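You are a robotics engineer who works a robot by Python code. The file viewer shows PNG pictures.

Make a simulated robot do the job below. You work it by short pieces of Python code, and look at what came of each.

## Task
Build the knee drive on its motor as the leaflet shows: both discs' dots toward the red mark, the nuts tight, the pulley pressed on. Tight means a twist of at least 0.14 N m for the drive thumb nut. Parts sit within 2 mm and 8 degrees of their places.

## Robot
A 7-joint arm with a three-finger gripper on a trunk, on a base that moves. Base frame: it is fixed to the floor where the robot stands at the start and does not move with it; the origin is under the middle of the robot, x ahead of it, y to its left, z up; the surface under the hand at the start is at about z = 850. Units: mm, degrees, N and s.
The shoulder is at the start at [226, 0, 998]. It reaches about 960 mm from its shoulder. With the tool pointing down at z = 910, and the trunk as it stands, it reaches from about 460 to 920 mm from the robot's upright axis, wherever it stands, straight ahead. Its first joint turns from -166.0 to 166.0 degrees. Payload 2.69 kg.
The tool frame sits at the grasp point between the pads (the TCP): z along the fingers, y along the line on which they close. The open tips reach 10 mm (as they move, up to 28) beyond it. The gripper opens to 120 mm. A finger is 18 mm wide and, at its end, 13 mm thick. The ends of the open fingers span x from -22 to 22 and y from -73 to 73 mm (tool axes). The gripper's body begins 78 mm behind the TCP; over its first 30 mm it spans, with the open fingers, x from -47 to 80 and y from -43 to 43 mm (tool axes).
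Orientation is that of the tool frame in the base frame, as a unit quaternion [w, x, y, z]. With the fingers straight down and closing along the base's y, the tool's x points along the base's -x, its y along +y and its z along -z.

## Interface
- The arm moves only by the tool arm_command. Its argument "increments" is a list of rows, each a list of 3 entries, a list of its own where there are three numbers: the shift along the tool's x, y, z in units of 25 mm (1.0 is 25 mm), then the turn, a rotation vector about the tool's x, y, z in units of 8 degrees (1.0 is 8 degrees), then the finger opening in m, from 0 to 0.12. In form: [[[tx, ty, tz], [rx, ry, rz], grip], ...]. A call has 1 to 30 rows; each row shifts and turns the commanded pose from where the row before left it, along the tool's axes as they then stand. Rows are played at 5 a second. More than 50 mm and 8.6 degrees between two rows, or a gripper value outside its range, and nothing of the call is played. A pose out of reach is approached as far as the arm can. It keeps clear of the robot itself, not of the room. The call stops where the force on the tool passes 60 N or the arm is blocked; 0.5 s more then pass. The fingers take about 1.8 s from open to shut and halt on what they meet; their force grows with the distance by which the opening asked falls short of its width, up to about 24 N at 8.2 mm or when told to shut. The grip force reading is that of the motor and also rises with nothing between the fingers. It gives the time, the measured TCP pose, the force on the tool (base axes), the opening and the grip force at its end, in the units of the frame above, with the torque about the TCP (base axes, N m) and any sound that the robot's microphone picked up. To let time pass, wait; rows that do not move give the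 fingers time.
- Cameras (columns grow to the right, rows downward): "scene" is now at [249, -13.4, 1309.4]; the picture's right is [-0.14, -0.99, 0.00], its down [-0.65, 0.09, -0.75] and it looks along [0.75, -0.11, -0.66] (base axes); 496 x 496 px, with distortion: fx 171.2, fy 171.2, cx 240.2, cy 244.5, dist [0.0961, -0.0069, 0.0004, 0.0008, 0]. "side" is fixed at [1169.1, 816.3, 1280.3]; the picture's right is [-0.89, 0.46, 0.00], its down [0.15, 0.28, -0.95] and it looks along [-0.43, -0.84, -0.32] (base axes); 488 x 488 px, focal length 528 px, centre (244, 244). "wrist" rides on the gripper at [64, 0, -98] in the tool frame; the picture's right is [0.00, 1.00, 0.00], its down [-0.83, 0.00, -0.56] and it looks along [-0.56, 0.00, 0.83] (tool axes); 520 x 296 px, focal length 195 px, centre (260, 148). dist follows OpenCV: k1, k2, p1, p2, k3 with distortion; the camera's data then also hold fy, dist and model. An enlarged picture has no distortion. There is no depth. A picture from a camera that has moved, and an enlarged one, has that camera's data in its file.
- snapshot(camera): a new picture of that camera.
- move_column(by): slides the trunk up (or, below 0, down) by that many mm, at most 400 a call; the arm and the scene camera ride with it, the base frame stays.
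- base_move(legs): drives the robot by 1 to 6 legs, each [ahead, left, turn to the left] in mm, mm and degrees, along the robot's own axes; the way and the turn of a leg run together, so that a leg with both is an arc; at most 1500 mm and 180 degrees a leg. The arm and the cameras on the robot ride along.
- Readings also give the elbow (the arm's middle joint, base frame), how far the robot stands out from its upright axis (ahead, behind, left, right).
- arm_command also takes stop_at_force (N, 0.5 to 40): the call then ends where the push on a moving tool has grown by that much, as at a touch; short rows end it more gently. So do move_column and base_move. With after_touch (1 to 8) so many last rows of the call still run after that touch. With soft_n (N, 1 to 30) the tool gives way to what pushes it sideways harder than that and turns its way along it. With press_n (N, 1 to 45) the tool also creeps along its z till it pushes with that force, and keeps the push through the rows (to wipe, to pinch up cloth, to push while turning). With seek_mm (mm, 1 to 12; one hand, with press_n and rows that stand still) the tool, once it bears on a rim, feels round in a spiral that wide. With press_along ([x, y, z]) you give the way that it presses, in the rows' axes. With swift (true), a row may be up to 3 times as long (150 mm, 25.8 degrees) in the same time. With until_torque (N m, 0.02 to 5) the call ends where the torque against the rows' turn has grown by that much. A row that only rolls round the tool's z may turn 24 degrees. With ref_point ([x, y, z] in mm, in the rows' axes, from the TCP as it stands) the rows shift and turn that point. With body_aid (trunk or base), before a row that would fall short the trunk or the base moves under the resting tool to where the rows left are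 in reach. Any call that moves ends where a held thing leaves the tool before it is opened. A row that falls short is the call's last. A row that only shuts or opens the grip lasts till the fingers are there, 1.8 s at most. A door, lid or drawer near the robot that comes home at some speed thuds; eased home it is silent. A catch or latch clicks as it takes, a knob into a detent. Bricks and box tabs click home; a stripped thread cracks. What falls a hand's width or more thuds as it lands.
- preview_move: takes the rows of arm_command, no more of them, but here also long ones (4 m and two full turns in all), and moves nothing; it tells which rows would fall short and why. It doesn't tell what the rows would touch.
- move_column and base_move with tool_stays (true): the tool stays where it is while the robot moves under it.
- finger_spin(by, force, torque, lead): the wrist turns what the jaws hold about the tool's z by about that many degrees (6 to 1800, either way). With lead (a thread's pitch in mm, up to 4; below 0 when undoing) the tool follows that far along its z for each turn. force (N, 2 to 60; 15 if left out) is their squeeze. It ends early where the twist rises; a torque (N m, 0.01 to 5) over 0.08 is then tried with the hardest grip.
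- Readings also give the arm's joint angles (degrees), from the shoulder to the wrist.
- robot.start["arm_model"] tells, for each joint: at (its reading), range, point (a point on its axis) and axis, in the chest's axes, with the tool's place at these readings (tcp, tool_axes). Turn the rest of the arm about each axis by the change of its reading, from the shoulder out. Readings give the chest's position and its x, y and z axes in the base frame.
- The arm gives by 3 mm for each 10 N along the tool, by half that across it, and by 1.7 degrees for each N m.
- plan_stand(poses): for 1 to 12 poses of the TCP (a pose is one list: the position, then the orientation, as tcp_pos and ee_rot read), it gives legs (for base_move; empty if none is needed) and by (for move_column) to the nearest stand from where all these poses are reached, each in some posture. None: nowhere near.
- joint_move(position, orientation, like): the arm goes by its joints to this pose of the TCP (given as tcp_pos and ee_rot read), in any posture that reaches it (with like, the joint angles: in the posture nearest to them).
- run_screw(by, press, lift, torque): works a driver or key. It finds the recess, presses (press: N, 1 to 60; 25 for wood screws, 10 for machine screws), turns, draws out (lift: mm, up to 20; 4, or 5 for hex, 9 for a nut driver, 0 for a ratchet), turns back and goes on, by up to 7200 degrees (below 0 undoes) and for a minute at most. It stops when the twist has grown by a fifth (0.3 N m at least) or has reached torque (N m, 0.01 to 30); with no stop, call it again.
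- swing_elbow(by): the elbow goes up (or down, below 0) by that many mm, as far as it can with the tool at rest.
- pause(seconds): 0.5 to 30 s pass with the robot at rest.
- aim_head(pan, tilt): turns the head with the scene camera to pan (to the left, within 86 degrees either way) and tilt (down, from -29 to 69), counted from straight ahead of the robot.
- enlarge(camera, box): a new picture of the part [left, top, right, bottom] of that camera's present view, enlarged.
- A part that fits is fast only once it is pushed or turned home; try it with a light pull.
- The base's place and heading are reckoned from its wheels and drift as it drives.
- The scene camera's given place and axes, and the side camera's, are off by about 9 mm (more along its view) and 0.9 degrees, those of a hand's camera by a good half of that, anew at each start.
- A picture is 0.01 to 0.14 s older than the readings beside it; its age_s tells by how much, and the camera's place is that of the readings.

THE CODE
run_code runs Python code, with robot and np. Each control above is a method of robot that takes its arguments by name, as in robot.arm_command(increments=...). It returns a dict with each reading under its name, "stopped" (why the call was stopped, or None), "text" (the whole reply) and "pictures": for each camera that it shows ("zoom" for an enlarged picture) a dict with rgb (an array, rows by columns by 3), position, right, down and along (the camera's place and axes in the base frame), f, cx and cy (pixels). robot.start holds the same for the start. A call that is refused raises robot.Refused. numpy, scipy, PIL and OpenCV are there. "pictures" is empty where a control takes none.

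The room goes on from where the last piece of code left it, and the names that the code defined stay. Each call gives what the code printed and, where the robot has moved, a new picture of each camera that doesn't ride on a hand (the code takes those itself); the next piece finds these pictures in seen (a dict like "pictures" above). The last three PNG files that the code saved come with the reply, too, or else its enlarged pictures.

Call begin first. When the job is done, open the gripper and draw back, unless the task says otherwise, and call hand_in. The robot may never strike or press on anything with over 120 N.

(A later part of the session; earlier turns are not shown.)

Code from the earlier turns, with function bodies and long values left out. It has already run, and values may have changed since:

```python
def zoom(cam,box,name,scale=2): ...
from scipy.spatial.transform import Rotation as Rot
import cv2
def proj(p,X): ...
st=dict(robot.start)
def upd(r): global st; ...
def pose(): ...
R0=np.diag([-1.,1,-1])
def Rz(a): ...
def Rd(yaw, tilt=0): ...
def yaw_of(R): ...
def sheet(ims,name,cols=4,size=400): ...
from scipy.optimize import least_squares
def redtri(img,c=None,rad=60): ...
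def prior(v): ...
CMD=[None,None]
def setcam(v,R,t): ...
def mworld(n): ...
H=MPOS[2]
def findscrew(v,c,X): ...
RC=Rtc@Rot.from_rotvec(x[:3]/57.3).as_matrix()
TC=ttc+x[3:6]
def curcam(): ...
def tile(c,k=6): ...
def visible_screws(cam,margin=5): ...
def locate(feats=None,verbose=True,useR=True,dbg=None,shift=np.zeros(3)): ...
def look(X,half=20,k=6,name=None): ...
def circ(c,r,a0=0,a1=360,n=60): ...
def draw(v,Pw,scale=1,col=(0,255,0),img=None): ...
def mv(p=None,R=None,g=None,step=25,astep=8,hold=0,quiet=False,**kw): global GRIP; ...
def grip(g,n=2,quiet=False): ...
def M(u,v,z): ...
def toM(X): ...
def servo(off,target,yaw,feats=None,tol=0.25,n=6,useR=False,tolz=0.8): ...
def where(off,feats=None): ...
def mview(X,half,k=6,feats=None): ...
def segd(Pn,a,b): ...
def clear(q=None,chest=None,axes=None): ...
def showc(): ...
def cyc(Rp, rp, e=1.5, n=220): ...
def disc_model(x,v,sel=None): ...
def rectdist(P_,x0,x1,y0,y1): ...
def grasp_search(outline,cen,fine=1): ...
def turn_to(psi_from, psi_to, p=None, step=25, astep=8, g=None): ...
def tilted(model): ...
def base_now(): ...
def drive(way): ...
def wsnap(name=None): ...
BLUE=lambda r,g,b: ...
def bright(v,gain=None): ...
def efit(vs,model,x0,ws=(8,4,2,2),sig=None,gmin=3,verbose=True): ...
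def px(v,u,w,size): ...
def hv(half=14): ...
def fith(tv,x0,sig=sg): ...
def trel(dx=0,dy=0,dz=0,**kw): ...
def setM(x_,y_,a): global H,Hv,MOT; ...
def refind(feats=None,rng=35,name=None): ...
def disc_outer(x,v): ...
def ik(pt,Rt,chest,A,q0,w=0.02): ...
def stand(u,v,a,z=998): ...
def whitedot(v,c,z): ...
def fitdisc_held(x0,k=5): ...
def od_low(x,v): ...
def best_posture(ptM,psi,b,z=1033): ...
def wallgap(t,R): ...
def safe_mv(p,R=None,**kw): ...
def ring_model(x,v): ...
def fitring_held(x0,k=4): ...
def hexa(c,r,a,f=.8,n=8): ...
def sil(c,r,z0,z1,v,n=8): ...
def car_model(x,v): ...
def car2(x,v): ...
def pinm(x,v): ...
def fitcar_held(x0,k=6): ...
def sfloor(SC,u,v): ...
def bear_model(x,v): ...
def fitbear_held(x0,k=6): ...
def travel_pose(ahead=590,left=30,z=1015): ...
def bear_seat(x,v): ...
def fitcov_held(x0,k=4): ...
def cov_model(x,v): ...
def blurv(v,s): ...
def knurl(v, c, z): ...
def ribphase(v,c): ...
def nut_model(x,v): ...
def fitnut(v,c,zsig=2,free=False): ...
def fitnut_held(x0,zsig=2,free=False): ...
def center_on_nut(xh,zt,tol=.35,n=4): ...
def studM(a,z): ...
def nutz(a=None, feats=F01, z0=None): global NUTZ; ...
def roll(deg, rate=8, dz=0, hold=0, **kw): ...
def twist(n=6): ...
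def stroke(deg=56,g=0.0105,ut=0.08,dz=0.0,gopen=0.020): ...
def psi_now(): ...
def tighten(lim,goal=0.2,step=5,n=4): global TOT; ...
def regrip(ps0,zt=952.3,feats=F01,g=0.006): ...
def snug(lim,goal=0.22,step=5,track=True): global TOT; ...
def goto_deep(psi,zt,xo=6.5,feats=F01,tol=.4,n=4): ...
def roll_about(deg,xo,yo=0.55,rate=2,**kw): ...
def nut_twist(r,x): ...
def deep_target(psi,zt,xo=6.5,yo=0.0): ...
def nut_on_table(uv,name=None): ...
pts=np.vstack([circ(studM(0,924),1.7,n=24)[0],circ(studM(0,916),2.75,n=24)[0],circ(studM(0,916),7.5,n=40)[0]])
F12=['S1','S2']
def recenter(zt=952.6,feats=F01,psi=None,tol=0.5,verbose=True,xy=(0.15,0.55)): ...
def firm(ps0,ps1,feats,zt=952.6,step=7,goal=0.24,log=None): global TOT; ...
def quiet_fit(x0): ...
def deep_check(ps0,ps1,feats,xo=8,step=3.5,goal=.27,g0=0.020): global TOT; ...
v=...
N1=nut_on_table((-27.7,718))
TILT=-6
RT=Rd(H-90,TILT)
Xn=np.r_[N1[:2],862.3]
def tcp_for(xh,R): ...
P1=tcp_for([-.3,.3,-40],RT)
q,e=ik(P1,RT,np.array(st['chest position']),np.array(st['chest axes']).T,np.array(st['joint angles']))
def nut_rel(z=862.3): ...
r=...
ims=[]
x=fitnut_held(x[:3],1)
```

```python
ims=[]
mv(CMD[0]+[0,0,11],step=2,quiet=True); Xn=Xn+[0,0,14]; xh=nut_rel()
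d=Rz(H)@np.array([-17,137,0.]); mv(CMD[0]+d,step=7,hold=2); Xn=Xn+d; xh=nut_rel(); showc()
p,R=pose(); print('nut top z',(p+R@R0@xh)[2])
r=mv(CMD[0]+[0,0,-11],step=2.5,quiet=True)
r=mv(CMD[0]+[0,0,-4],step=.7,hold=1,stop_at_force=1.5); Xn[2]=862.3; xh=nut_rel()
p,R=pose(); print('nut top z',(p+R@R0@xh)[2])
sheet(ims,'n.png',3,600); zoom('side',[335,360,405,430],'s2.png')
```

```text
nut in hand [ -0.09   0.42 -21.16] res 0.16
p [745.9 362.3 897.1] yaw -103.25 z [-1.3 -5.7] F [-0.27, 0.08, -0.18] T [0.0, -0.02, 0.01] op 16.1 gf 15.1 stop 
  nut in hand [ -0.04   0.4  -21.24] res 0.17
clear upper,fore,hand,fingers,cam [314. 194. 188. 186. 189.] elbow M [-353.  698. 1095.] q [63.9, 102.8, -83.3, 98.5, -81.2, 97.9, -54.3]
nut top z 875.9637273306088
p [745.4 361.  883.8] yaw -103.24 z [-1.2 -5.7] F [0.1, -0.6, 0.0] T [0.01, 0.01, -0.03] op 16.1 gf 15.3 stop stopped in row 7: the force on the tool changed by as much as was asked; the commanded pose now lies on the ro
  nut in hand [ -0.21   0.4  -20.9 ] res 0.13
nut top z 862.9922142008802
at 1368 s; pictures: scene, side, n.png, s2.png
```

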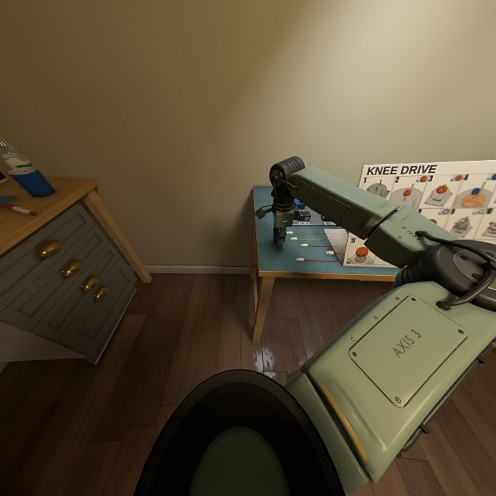

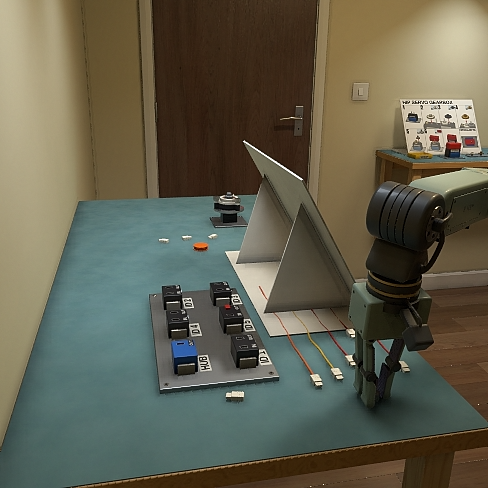

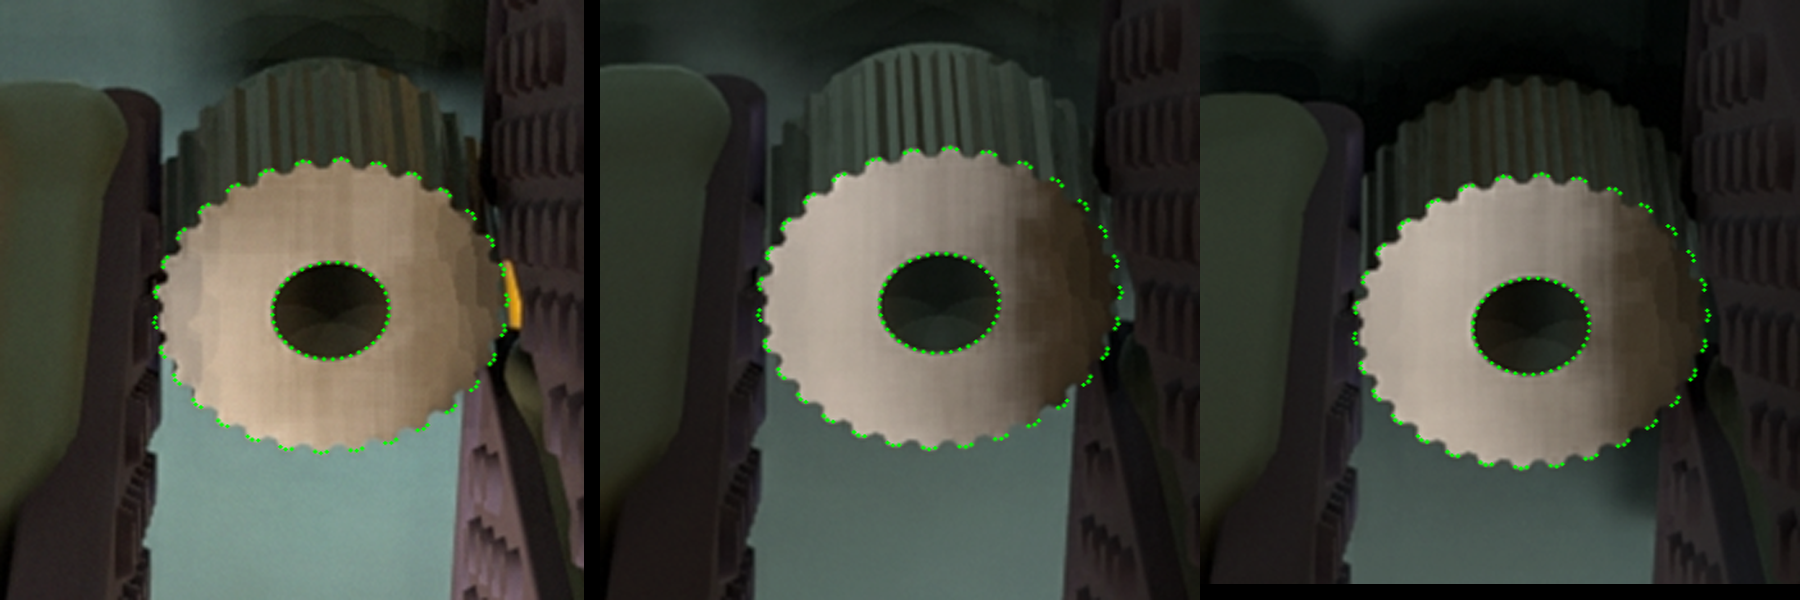

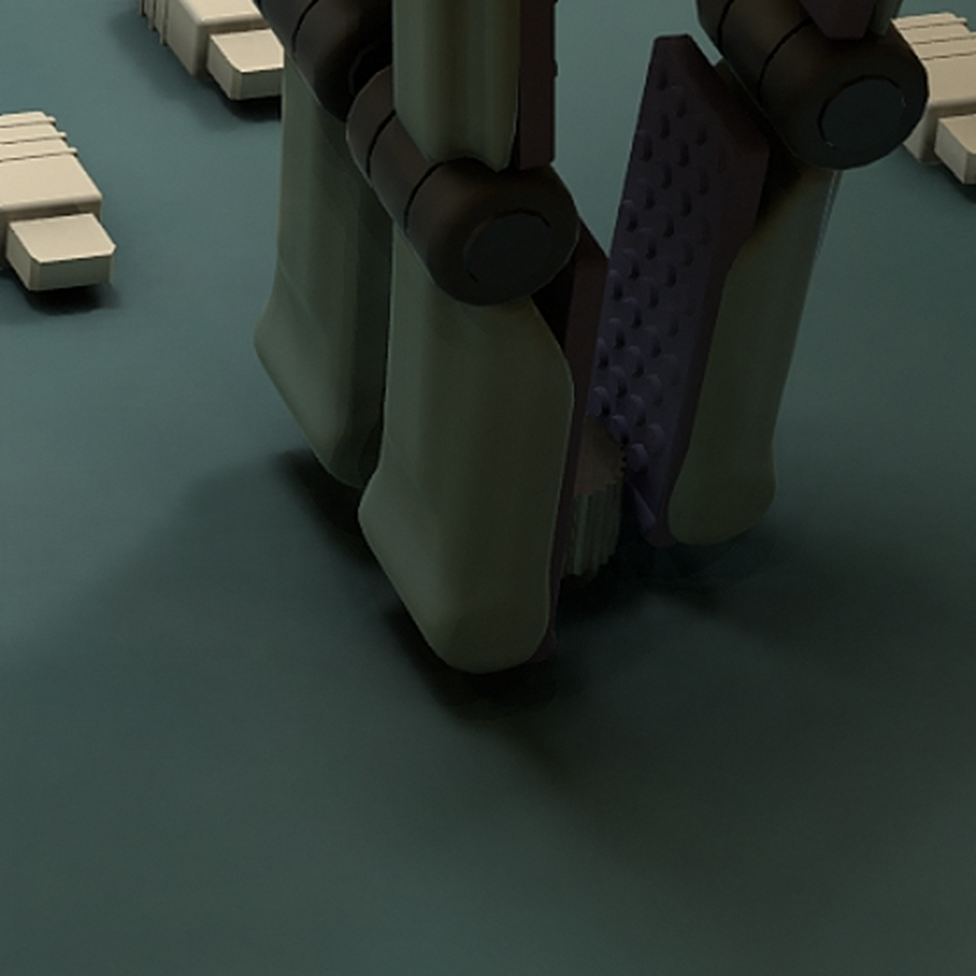

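```python
ims=[]
grip(0.022,4,True); mv(CMD[0]+[0,0,12],step=4,quiet=True,hold=1)
xh=nut_rel(); p,R=pose(); Xn=p+R@R0@xh; Xn[2]=862.3
RV=Rd(H-90); mv(tcp_for([-.3,.3,-33],RV),RV,step=4,astep=3,hold=3)
x=fitnut_held([-.3,.3,-33],1); x=center_on_nut(x,-33,tol=.5,n=2)
r=mv(CMD[0]+[0,0,x[2]+20.0],step=2.5,hold=2,stop_at_force=3)
x=fitnut_held([-.3,.3,-20],1)
if not r['stopped']:
    x=center_on_nut(x,-19.8,tol=.5,n=3)
    grip(0.0105,3); x=fitnut_held(x[:3],1)
    mv(CMD[0]+[0,0,3],step=1.5,hold=2); x=fitnut_held(x[:3],1)
sheet(ims[-3:],'n.png',3,600); zoom('side',[335,360,405,430],'s2.png')
```

```text
nut in hand [ -1.49   0.61 -31.57] res 0.07
p [745.1 357.8 892.4] yaw -103.40 z [0.1 0.1] F [-0.04, 0.36, -0.04] T [0.0, -0.02, 0.03] op 22.1 gf 0.1 stop 
  nut in hand [ -0.6    0.44 -31.47  10.73   7.98   0.5    2.77] res 0.09
  nut in hand [ -0.66   0.42 -33.65  10.72   7.98   0.5    2.78] res 0.09
p [745.8 358.3 882. ] yaw -103.40 z [0.1 0.1] F [0.26, 0.03, -0.31] T [-0.01, 0.0, 0.02] op 22.1 gf 0.1 stop 
  nut in hand [ -0.68   1.34 -20.23  10.78   7.98   0.5    2.78] res 0.08
  nut in hand [  0.31   0.33 -19.25  10.77   7.98   0.5    2.78] res 0.10
  nut in hand [  0.26   0.35 -19.14  10.76   7.98   0.5    2.77] res 0.07
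  nut in hand [ -0.73   0.34 -20.22  10.73   7.98   0.5    2.78] res 0.07
p [745.8 359.8 883.1] yaw -103.40 z [0.1 0.1] F [0.18, 0.02, -0.04] T [0.04, 0.02, 0.02] op 16.3 gf 14.5 stop 
  nut in hand [ -0.56   0.41 -20.31  11.19   7.98   0.5    2.8 ] res 0.14
p [746.  358.8 886.3] yaw -103.40 z [0.1 0.1] F [0.18, 0.01, -0.16] T [-0.04, -0.01, -0.03] op 16.3 gf 14.8 stop 
  nut in hand [ -0.52   0.41 -20.39  11.23   7.98   0.5    2.8 ] res 0.14
at 1380 s; pictures: scene, side, n.png, s2.png
```

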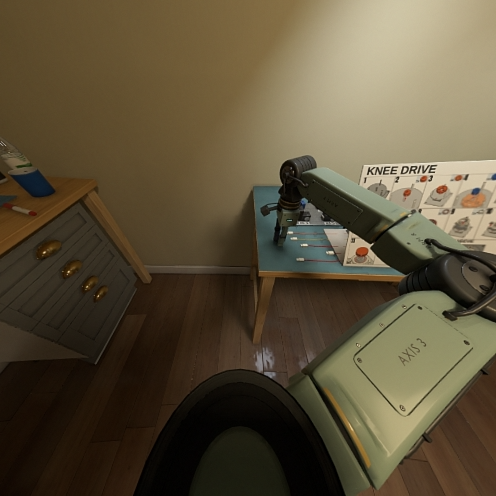

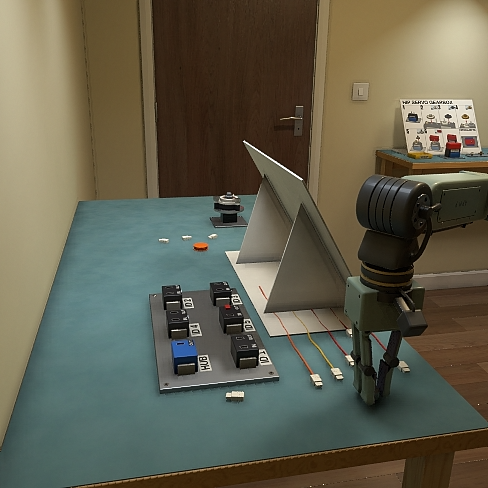

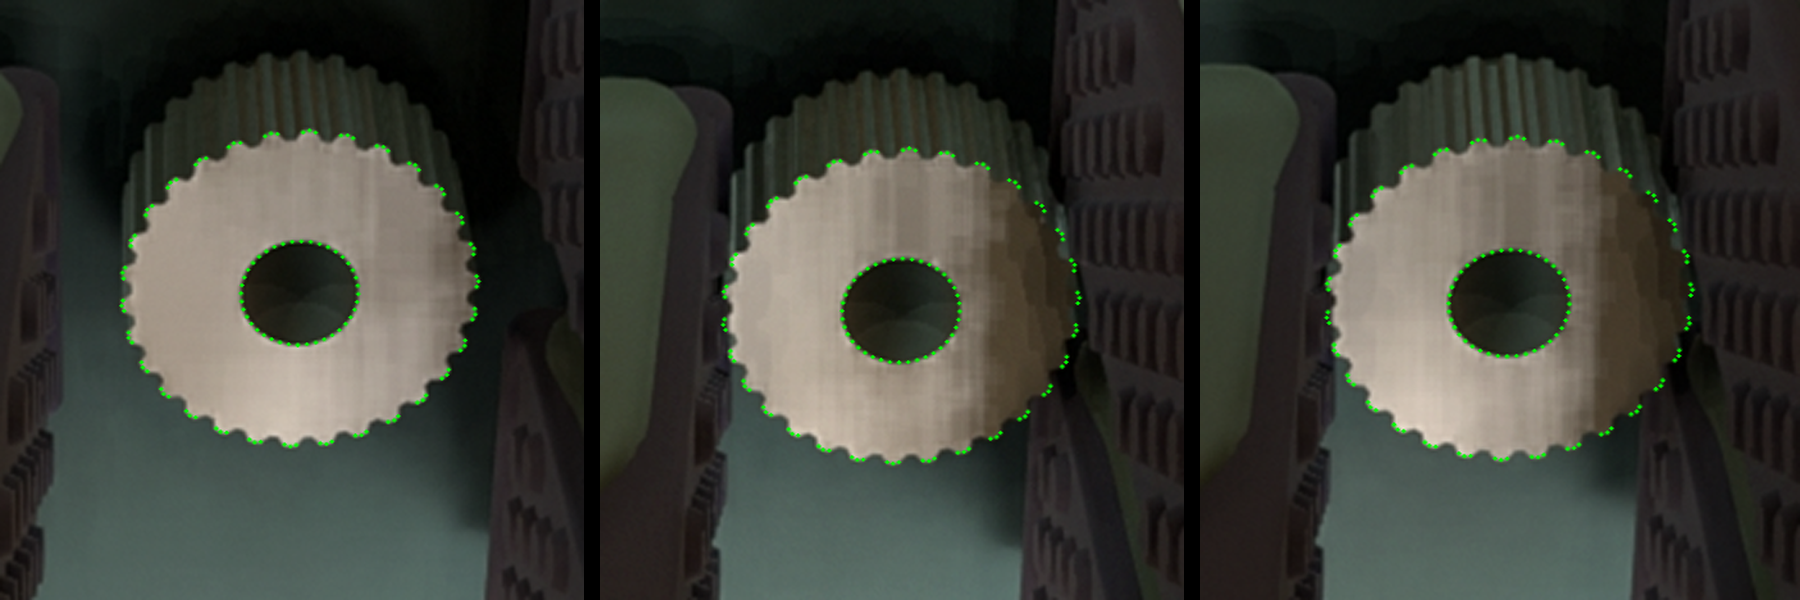

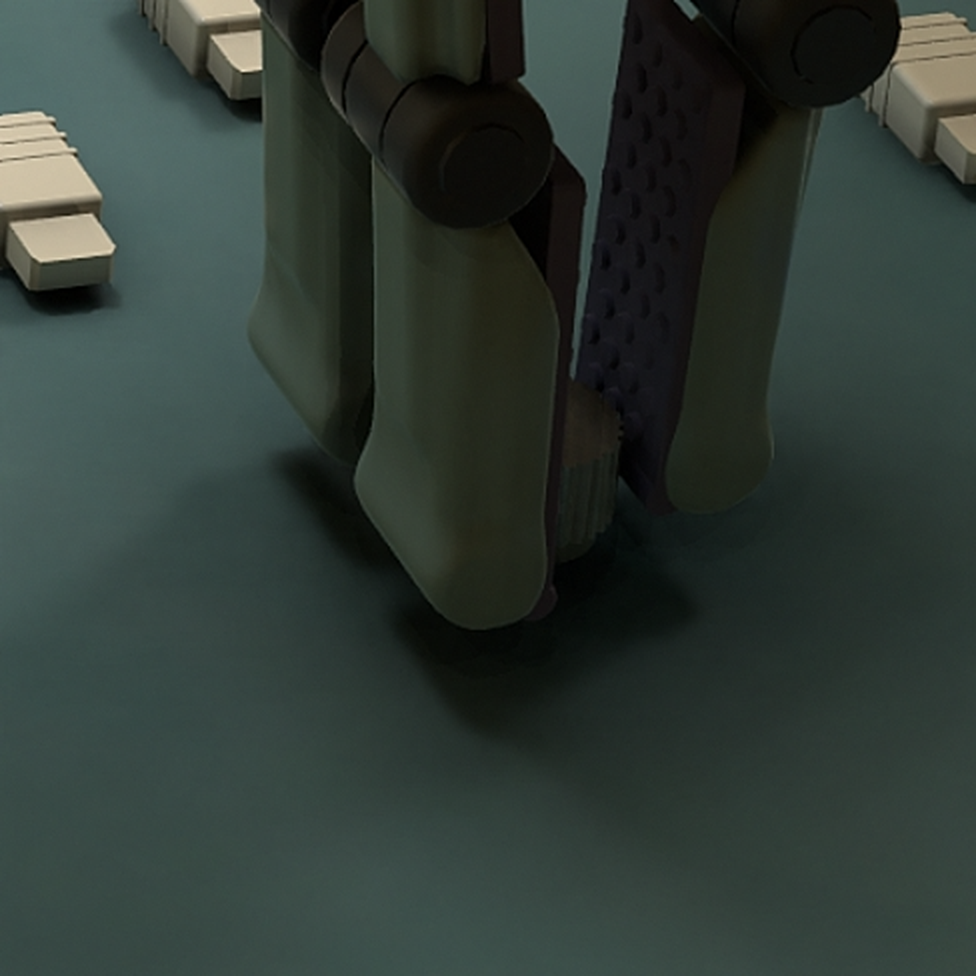

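```python
ims=[]
mv(CMD[0]+[0,0,25],step=3,quiet=True); x=fitnut_held(x[:3],1)
ok=safe_mv(CMD[0]+[0,0,80],step=12)
ok=ok and safe_mv(travel_pose(),Rd(H-90),step=15,astep=5); x=fitnut_held(x[:3],1)
zoom('side',[235,240,425,430],'s2.png')
cl=[clear(np.array(st['joint angles']),*(lambda c,A:(c,A.T))(*stand(-770,vv,0,st['chest position'][2]))) for vv in range(0,1001,100)]
print(np.min(cl,0).round())
if ok and np.min(cl)>80:
    drive([(-770,-40,0)]); x=fitnut_held(x[:3],1); showc()
    drive([(-605,-40,0)])
    ok=safe_mv(M(0,0,1000),Rd(H-90),step=15,astep=5); x=fitnut_held(x[:3],1)
    wsnap('w.png'); refind(F12,45); print(base_now()); p,R=locate(F12,useR=False)
```

```text
nut in hand [ -0.35   0.44 -20.7   11.31   7.98   0.5    2.81] res 0.22
p [746.4 359.3 990. ] yaw -103.40 z [0.1 0.1] F [0.3, -0.3, -0.1] T [-0.01, 0.01, 0.04] op 16.3 gf 15.1 stop 
clear upper,fore,hand,fingers,cam [335. 208. 178. 175. 181.] elbow M [-359.  706. 1128.] q [63.9, 107.5, -75.2, 89.7, -72.0, 104.0, -59.3]
p [ 651.5  555.3 1015.5] yaw -103.40 z [0.1 0.1] F [0.7, 0.8, -0.1] T [0.01, -0.02, -0.02] op 16.3 gf 14.9 stop 
clear upper,fore,hand,fingers,cam [365. 341. 382. 362. 387.] elbow M [-366.  723. 1172.] q [63.2, 114.2, -64.1, 117.4, -56.3, 99.3, -26.9]
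  nut in hand [ -0.57   0.42 -20.31  11.2    7.98   0.5    2.8 ] res 0.22
[368. 245. 167. 113. 177.]
base [-761.28  -37.69    0.63] tcp M [-173.06   -2.23 1015.3 ] op 16.3 15.0 None
  nut in hand [ -0.4    0.42 -20.61  11.37   7.98   0.5    2.83] res 0.18
clear upper,fore,hand,fingers,cam [512. 341. 292. 266. 236.] elbow M [-357. -305. 1172.] q [63.3, 114.2, -64.1, 117.4, -56.4, 99.3, -26.9]
base [-606.35  -41.25   -0.17] tcp M [ -18.48  -12.46 1014.2 ] op 16.3 14.9 None
p [ 588.9 -483.  1000.1] yaw -103.32 z [-0.1  0.1] F [-0.1, -0.5, -0.1] T [0.01, 0.01, 0.02] op 16.3 gf 14.7 stop 
clear upper,fore,hand,fingers,cam [406. 270. 243. 243. 163.] elbow M [-188. -302. 1168.] q [59.7, 113.8, -67.8, 115.6, -58.6, 97.8, -27.3]
  nut in hand [ -0.12   0.45 -21.2   11.15   7.98   0.5    2.83] res 0.25
  coarse [ 0.36  1.12  4.38 -0.8 ]
  motor [ 590.58 -477.64  -13.24] screw distance 83.82537546663545
[-606.32  -39.21   -0.16]
loc ['S1', 'S2'] p [ 588.49 -481.86 1001.02] yaw -103.25 tilt [0.02 0.08] vs reading [0.01 0.02 0.16] maxres 0.2
at 1400 s; pictures: scene, side, s2.png, w.png
```

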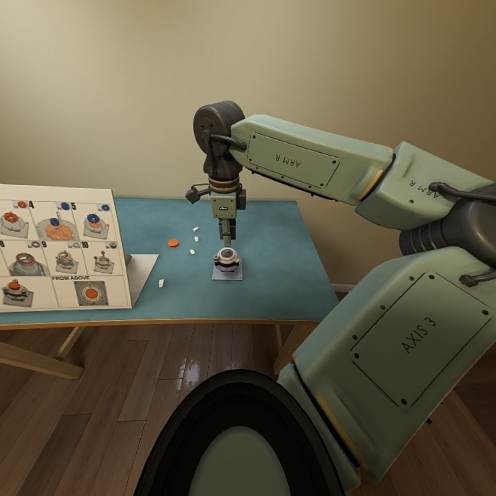

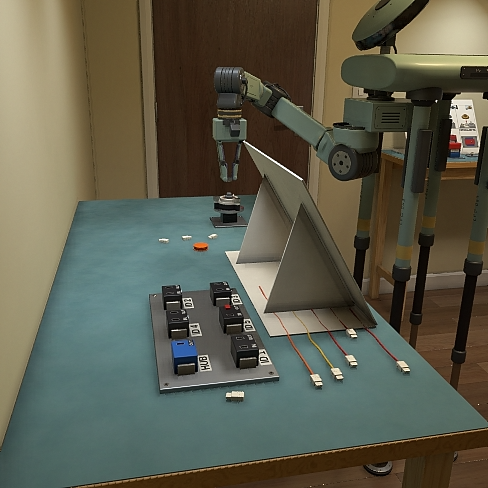

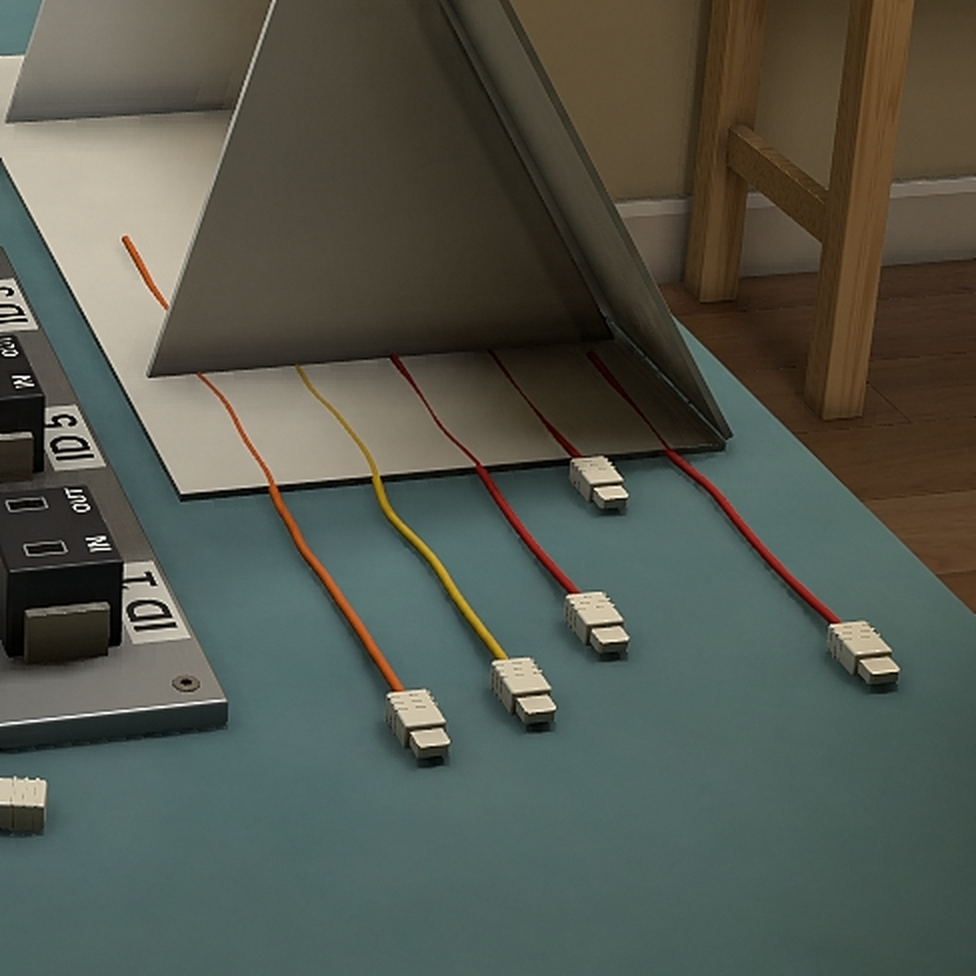

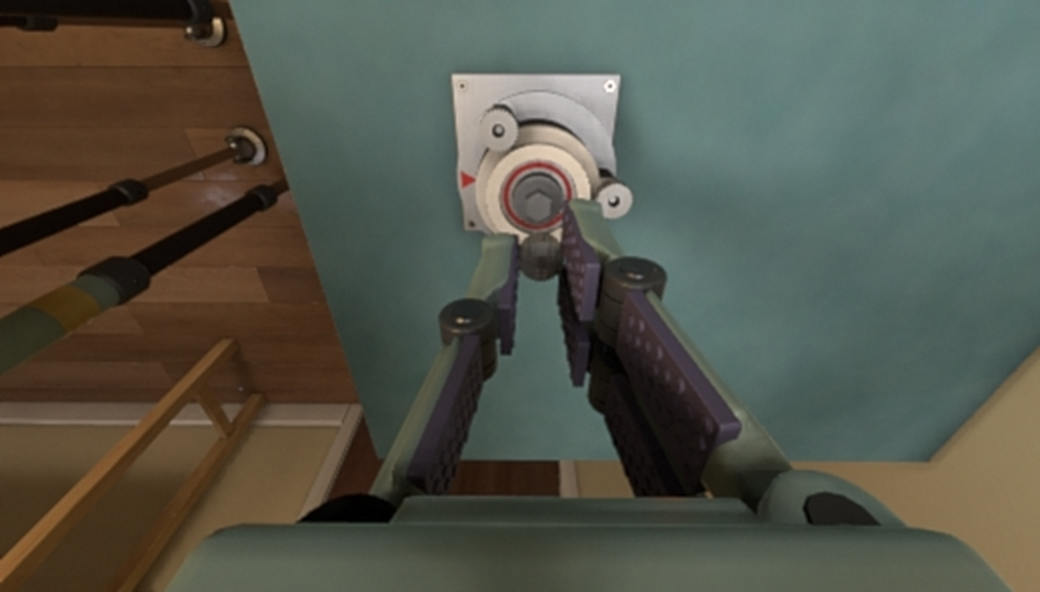

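```python
SA=-120; ims=[]
ok=safe_mv(studM(SA,978),Rd(H-120),step=10,astep=6,hold=3); wsnap('w.png')
refind(F12,5); p,R=locate(F12,useR=False,dbg='d.png')
xs=np.array([fitnut_held([-.45,.42,-20.4],.5) for i in range(2)])
v=bright(mview(studM(SA,920),14,6,F12))
pts=np.vstack([circ(studM(SA,924),1.7,n=24)[0],circ(studM(SA,916),2.75,n=24)[0]])
sheet([draw(v,pts,1),ims[-1]],'n.png',2,800)
```

```text
p [ 568.6 -503.8  979.4] yaw -133.08 z [ 0.2 -0.2] F [-0.11, -0.13, 0.12] T [-0.01, 0.0, 0.0] op 16.3 gf 15.2 stop 
clear upper,fore,hand,fingers,cam [409. 292. 274. 274. 205.] elbow M [-217. -328. 1157.] q [65.6, 112.0, -67.8, 120.9, -59.9, 96.2, 0.9]
  coarse [ 0.    4.88  4.88 -4.  ]
Traceback (most recent call last):
  File "code147", line 3, in <module>
    refind(F12,5); p,R=locate(F12,useR=False,dbg='d.png')
    ~~~~~~^^^^^^^
  File "code50", line 23, in refind
    t=tile(proj(curcam(),mworld(n))); c=findscrew(t,proj(t,mworld(n)),mworld(n)); Pts.append(onz(t,*c,856))
                                                                                             ~~~^^^^^^^^^^
TypeError: Value after * must be an iterable, not NoneType
at 1402 s; pictures: scene, side, w.png
```

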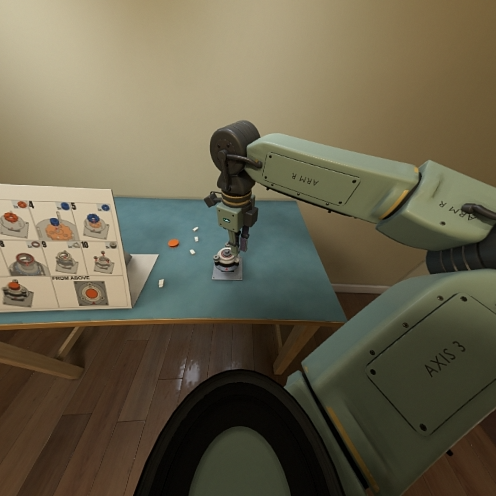

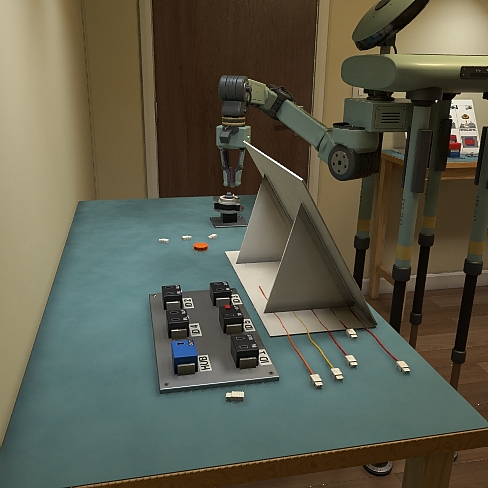

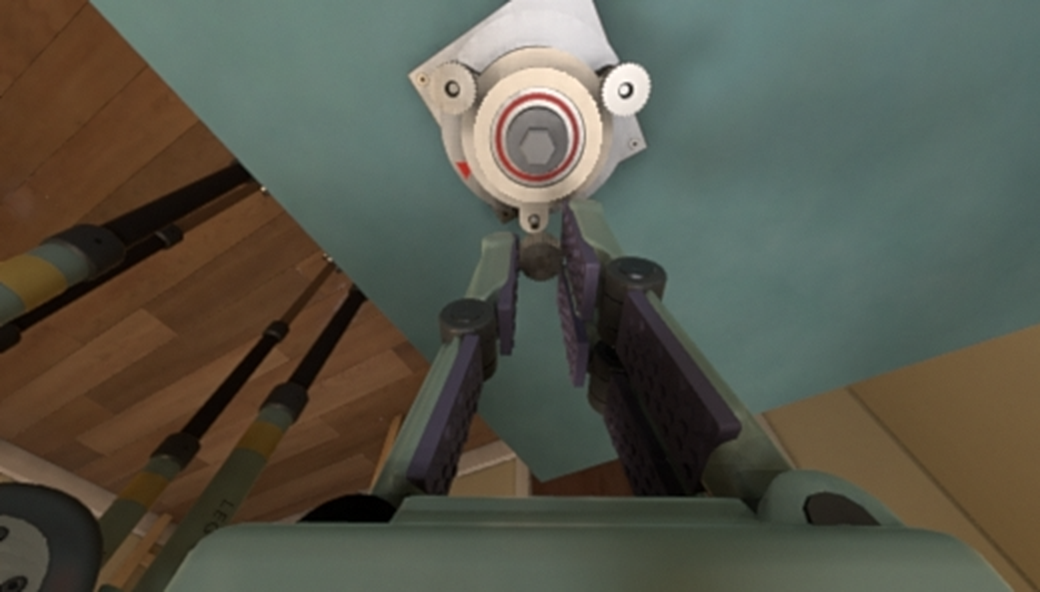

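```python
setM(590.58,-477.64,-13.24); F13=['S1','S3']; ims=[]
refind(F13,5); p,R=locate(F13,useR=False)
xs=np.array([fitnut_held([-.45,.42,-20.4],.5) for i in range(2)])
v=bright(mview(studM(SA,920),14,6,F13))
pts=np.vstack([circ(studM(SA,924),1.7,n=24)[0],circ(studM(SA,916),2.75,n=24)[0]])
sheet([draw(v,pts,1),ims[-1]],'n.png',2,800)
xh=np.array([-.5,.42,-20.4]); off=np.array([xh[0],xh[1],xh[2]-11.9])
p,R=servo(off,studM(SA,929),H-120,F13,tol=.6,n=2)
wsnap('w.png'); p,R=locate(F13,useR=False,dbg='d.png')
```

```text
coarse [ 0.36  0.88  0.88 -0.8 ]
  motor [ 591.37 -476.62  -13.25] screw distance 118.55453109100085
loc ['S1', 'S3'] p [ 567.45 -503.06  979.4 ] yaw -132.99 tilt [ 0.19 -0.09] vs reading [0.01 0.02 0.14] maxres 0.0
  nut in hand [  0.02   0.47 -21.36  -0.63   7.98   0.5    2.86] res 0.23
  nut in hand [  0.     0.47 -21.34  -0.65   7.98   0.5    2.86] res 0.22
  servo err (M axes) [ -1.47  -0.1  -18.1 ] yaw err -0.26 tilt [ 0.19 -0.09]
  servo err (M axes) [0.19 0.54 0.09] yaw err 0.17 tilt [ 0.16 -0.12]
loc ['S1', 'S3'] p [ 565.7  -503.27  961.21] yaw -133.42 tilt [ 0.16 -0.12] vs reading [ 0.8  -0.21 -0.18] maxres 1.8
at 1404 s; pictures: scene, side, n.png, w.png, d.png
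```

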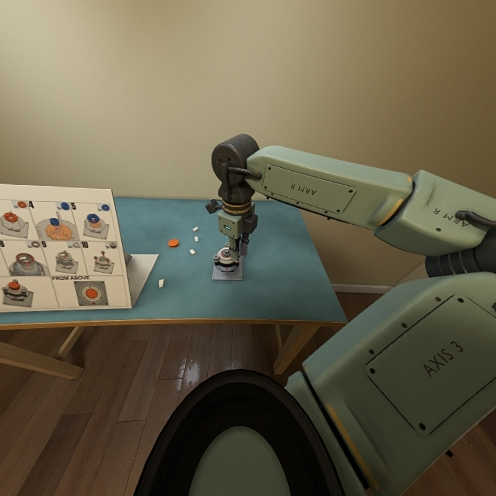

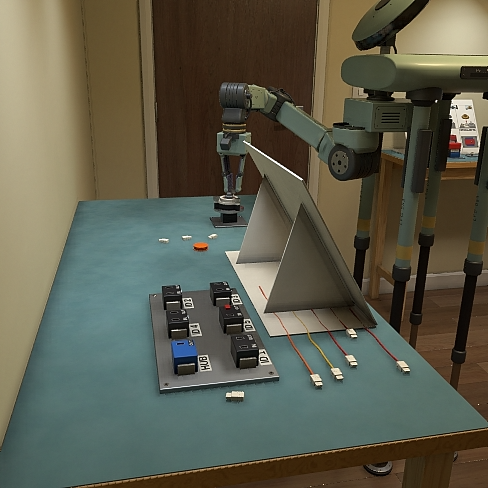

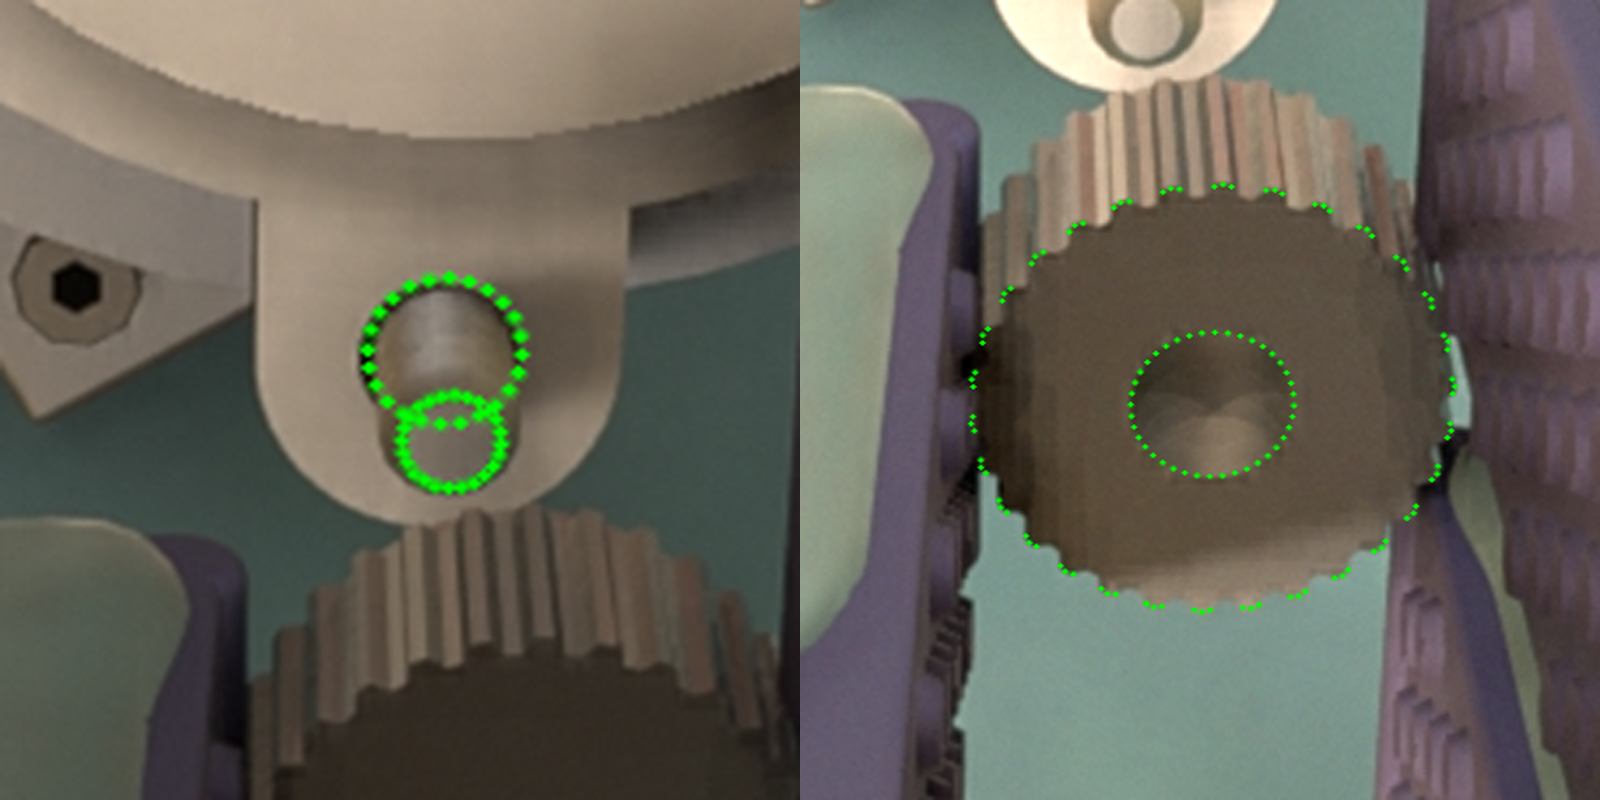

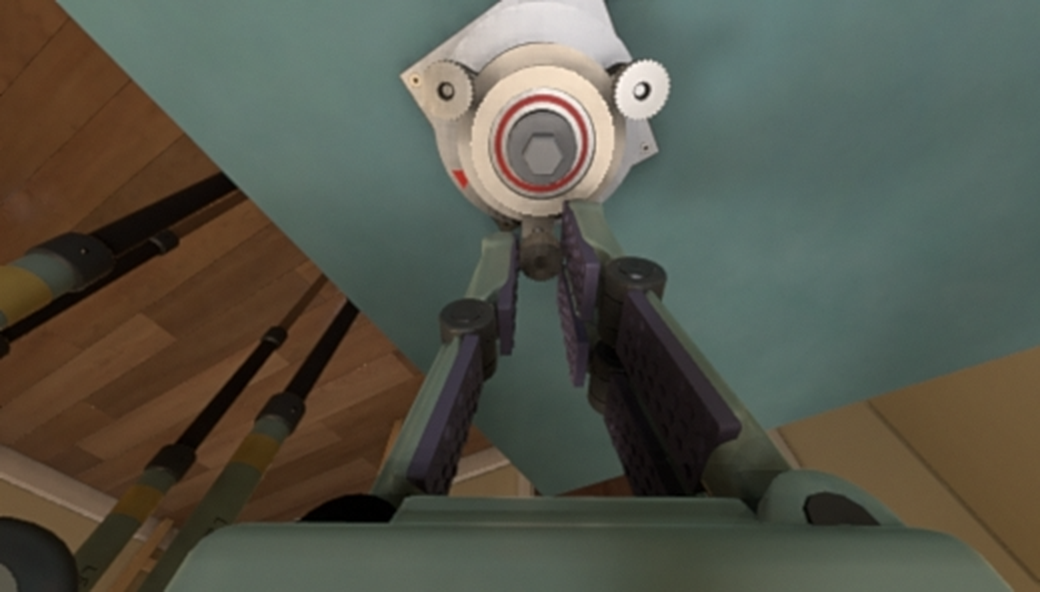

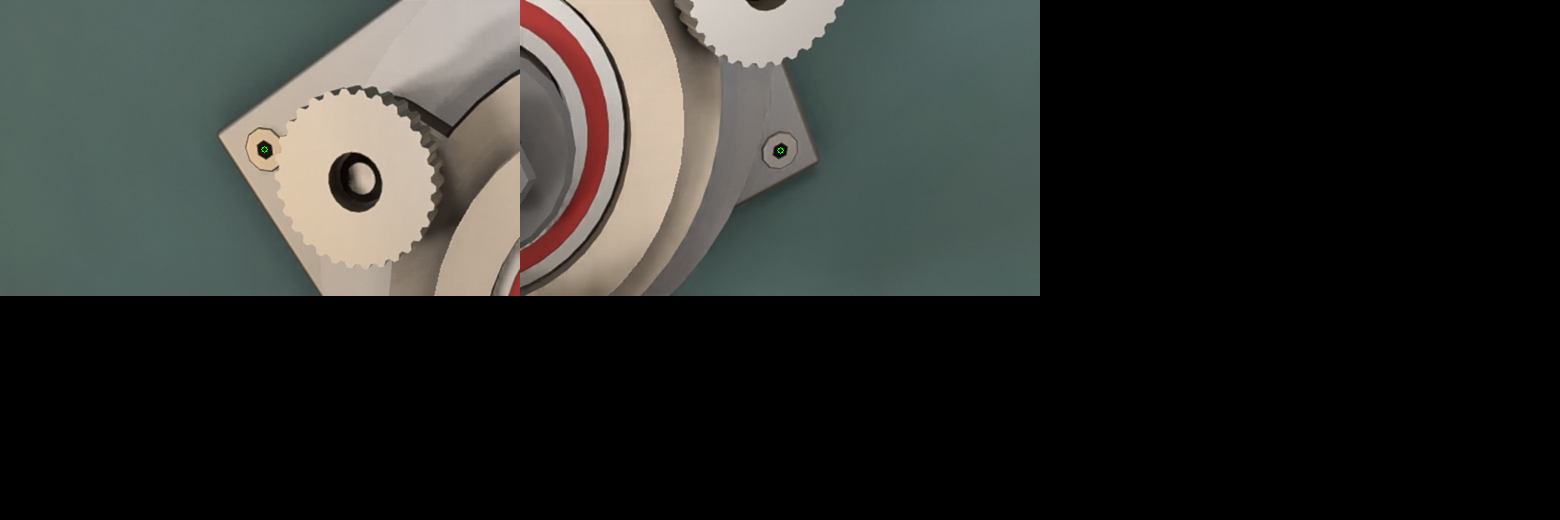

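```python
_mworld0=globals().get('_mworld0',mworld)
NUTA={'N1':120,'N2':0,'N0':-120}
def mworld(n): return studM(NUTA[n],927.9) if n in NUTA else _mworld0(n)
def locate(feats=None,verbose=True,useR=True,dbg=None,shift=np.zeros(3)):
    cam=curcam(); cam['position']=cam['position']+shift
    feats=feats or visible_screws(cam)+(['R'] if useR else [])
    ob=[];ims_=[]
    for n in feats:
        X=mworld(n);v=tile(proj(cam,X)); c=proj(v,X-shift)
        if n in NUTA:
            x,sc=fitnut(bright(dict(v)),X-shift,1.0); c2=proj(v,x[:3]) if sc<.6 else None
        else: c2=redtri(v['rgb'],c) if n=='R' else findscrew(v,c,X)
        if c2 is not None:
            ob.append((n,v,c2)); im=v['rgb'].copy(); cv2.circle(im,tuple(int(round(a)) for a in c2),3,(0,255,0),1); ims_.append(im)
    if dbg: sheet(ims_,dbg,3,520)
    if len(ob)<2: raise RuntimeError('too few references')
    p0,Rp=prior(ob[0][1]['raw'])
    def f(e):
        R=Rot.from_rotvec(e[3:]/57.3).as_matrix()@Rp; t=p0+e[:3]+R@TC; Rc=R@RC; o=[]
        for n,v,c in ob:
            d=Rc.T@(mworld(n)-t); s_=.6 if n in NUTA else .25; o+=[(v['cx']+v['f']*d[0]/d[2]-c[0])/s_,(v['cy']+v['f']*d[1]/d[2]-c[1])/s_]
        return np.r_[o,(e[:3]-shift)/3,e[3:]/.08]
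    s=least_squares(f,np.r_[shift,0,0,0]); e=s.x
    R=Rot.from_rotvec(e[3:]/57.3).as_matrix()@Rp; p=p0+e[:3]
    if verbose: print('loc',[o[0] for o in ob],'p',p,'yaw %.2f'%yaw_of(R),'tilt',R[:2,2]*57.3,'vs reading',e[:3],'maxres %.1f'%np.abs(s.fun).max())
    return p,R
FN=['N1','N2','S3']
locate(F13,useR=False); locate(['N1','N2'],useR=False); locate(FN,useR=False,dbg='d.png')
```

```text
loc ['S1', 'S3'] p [ 565.71 -503.28  961.21] yaw -133.41 tilt [ 0.16 -0.12] vs reading [ 0.81 -0.21 -0.18] maxres 1.4
loc ['N1', 'N2'] p [ 565.72 -503.2   961.33] yaw -133.47 tilt [ 0.16 -0.13] vs reading [ 0.82 -0.14 -0.06] maxres 0.7
loc ['N1', 'N2', 'S3'] p [ 565.72 -503.22  961.29] yaw -133.47 tilt [ 0.16 -0.1 ] vs reading [ 0.82 -0.15 -0.1 ] maxres 0.8
at 1404 s; pictures: d.png
```

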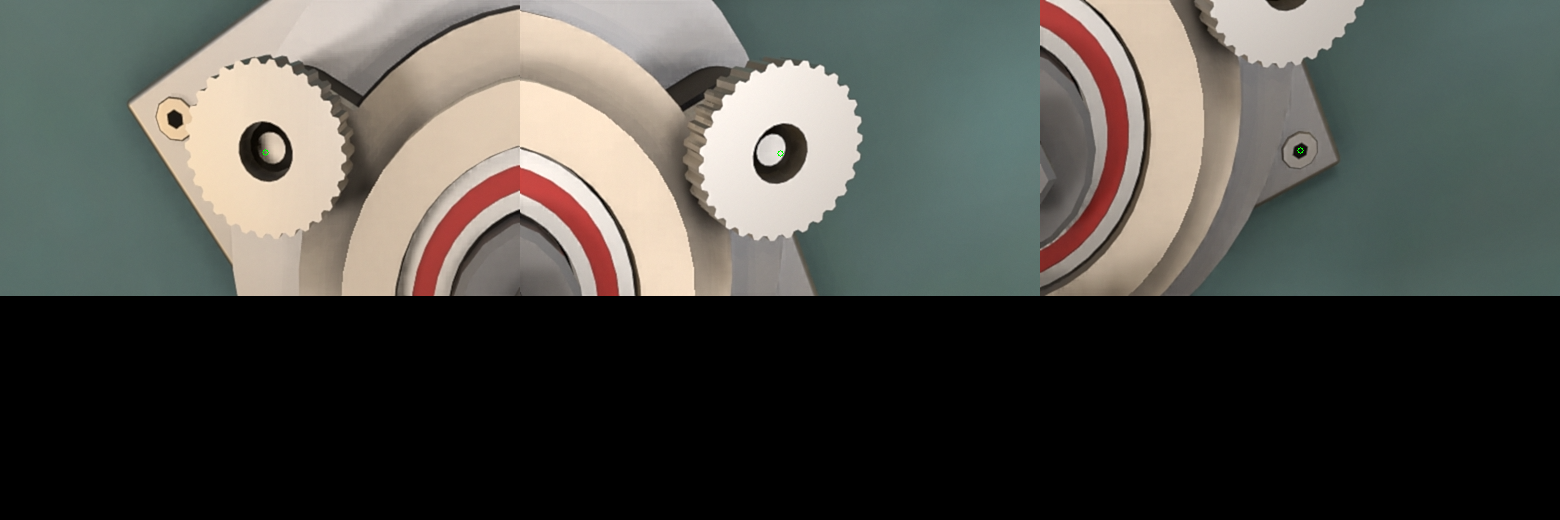

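```python
ims=[]
xh=np.array([-.4,.43,-20.6]); off=np.array([xh[0],xh[1],xh[2]-11.9])
p,R=servo(off,studM(SA,926),H-120,FN,tol=.3,n=6)
X=where(off,FN); e=X[:2]-toM(studM(SA,0))[:2]; print('err',e)
if np.hypot(*e)<.6:
    r=mv(CMD[0]+[0,0,920.4-X[2]],step=1,hold=3,stop_at_force=3)
    X=where(off,FN); x=fitnut_held(xh,.7)
sheet(ims,'n.png',2,600); zoom('side',[208,175,252,219],'s.png')
```

```text
servo err (M axes) [ 0.22  0.56 -2.79] yaw err 0.21 tilt [ 0.16 -0.1 ]
  servo err (M axes) [ 0.31 -0.42 -0.04] yaw err 0.20 tilt [ 0.16 -0.1 ]
  servo err (M axes) [ 0.27 -0.41 -0.09] yaw err 0.21 tilt [ 0.16 -0.11]
  servo err (M axes) [ 0.27 -0.41 -0.09] yaw err 0.21 tilt [ 0.16 -0.11]
  servo err (M axes) [-0.31  0.05 -0.1 ] yaw err 0.20 tilt [ 0.15 -0.11]
  servo err (M axes) [-0.32  0.06 -0.09] yaw err 0.20 tilt [ 0.15 -0.1 ]
  part at [-17.64 -31.18 926.1 ] yaw-H -120.20 tilt [ 0.15 -0.1 ]
err [ 0.32 -0.06]
p [ 566.8 -503.4  952.4] yaw -133.59 z [ 0.2 -0.2] F [-0.29, -0.25, 0.04] T [0.01, -0.01, 0.02] op 16.3 gf 15.1 stop 
  part at [-17.67 -31.06 921.09] yaw-H -120.18 tilt [ 0.14 -0.12]
  nut in hand [ -0.12   0.46 -21.08  -0.55   7.98   0.5    2.84] res 0.24
at 1411 s; pictures: scene, side, n.png, s.png
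```

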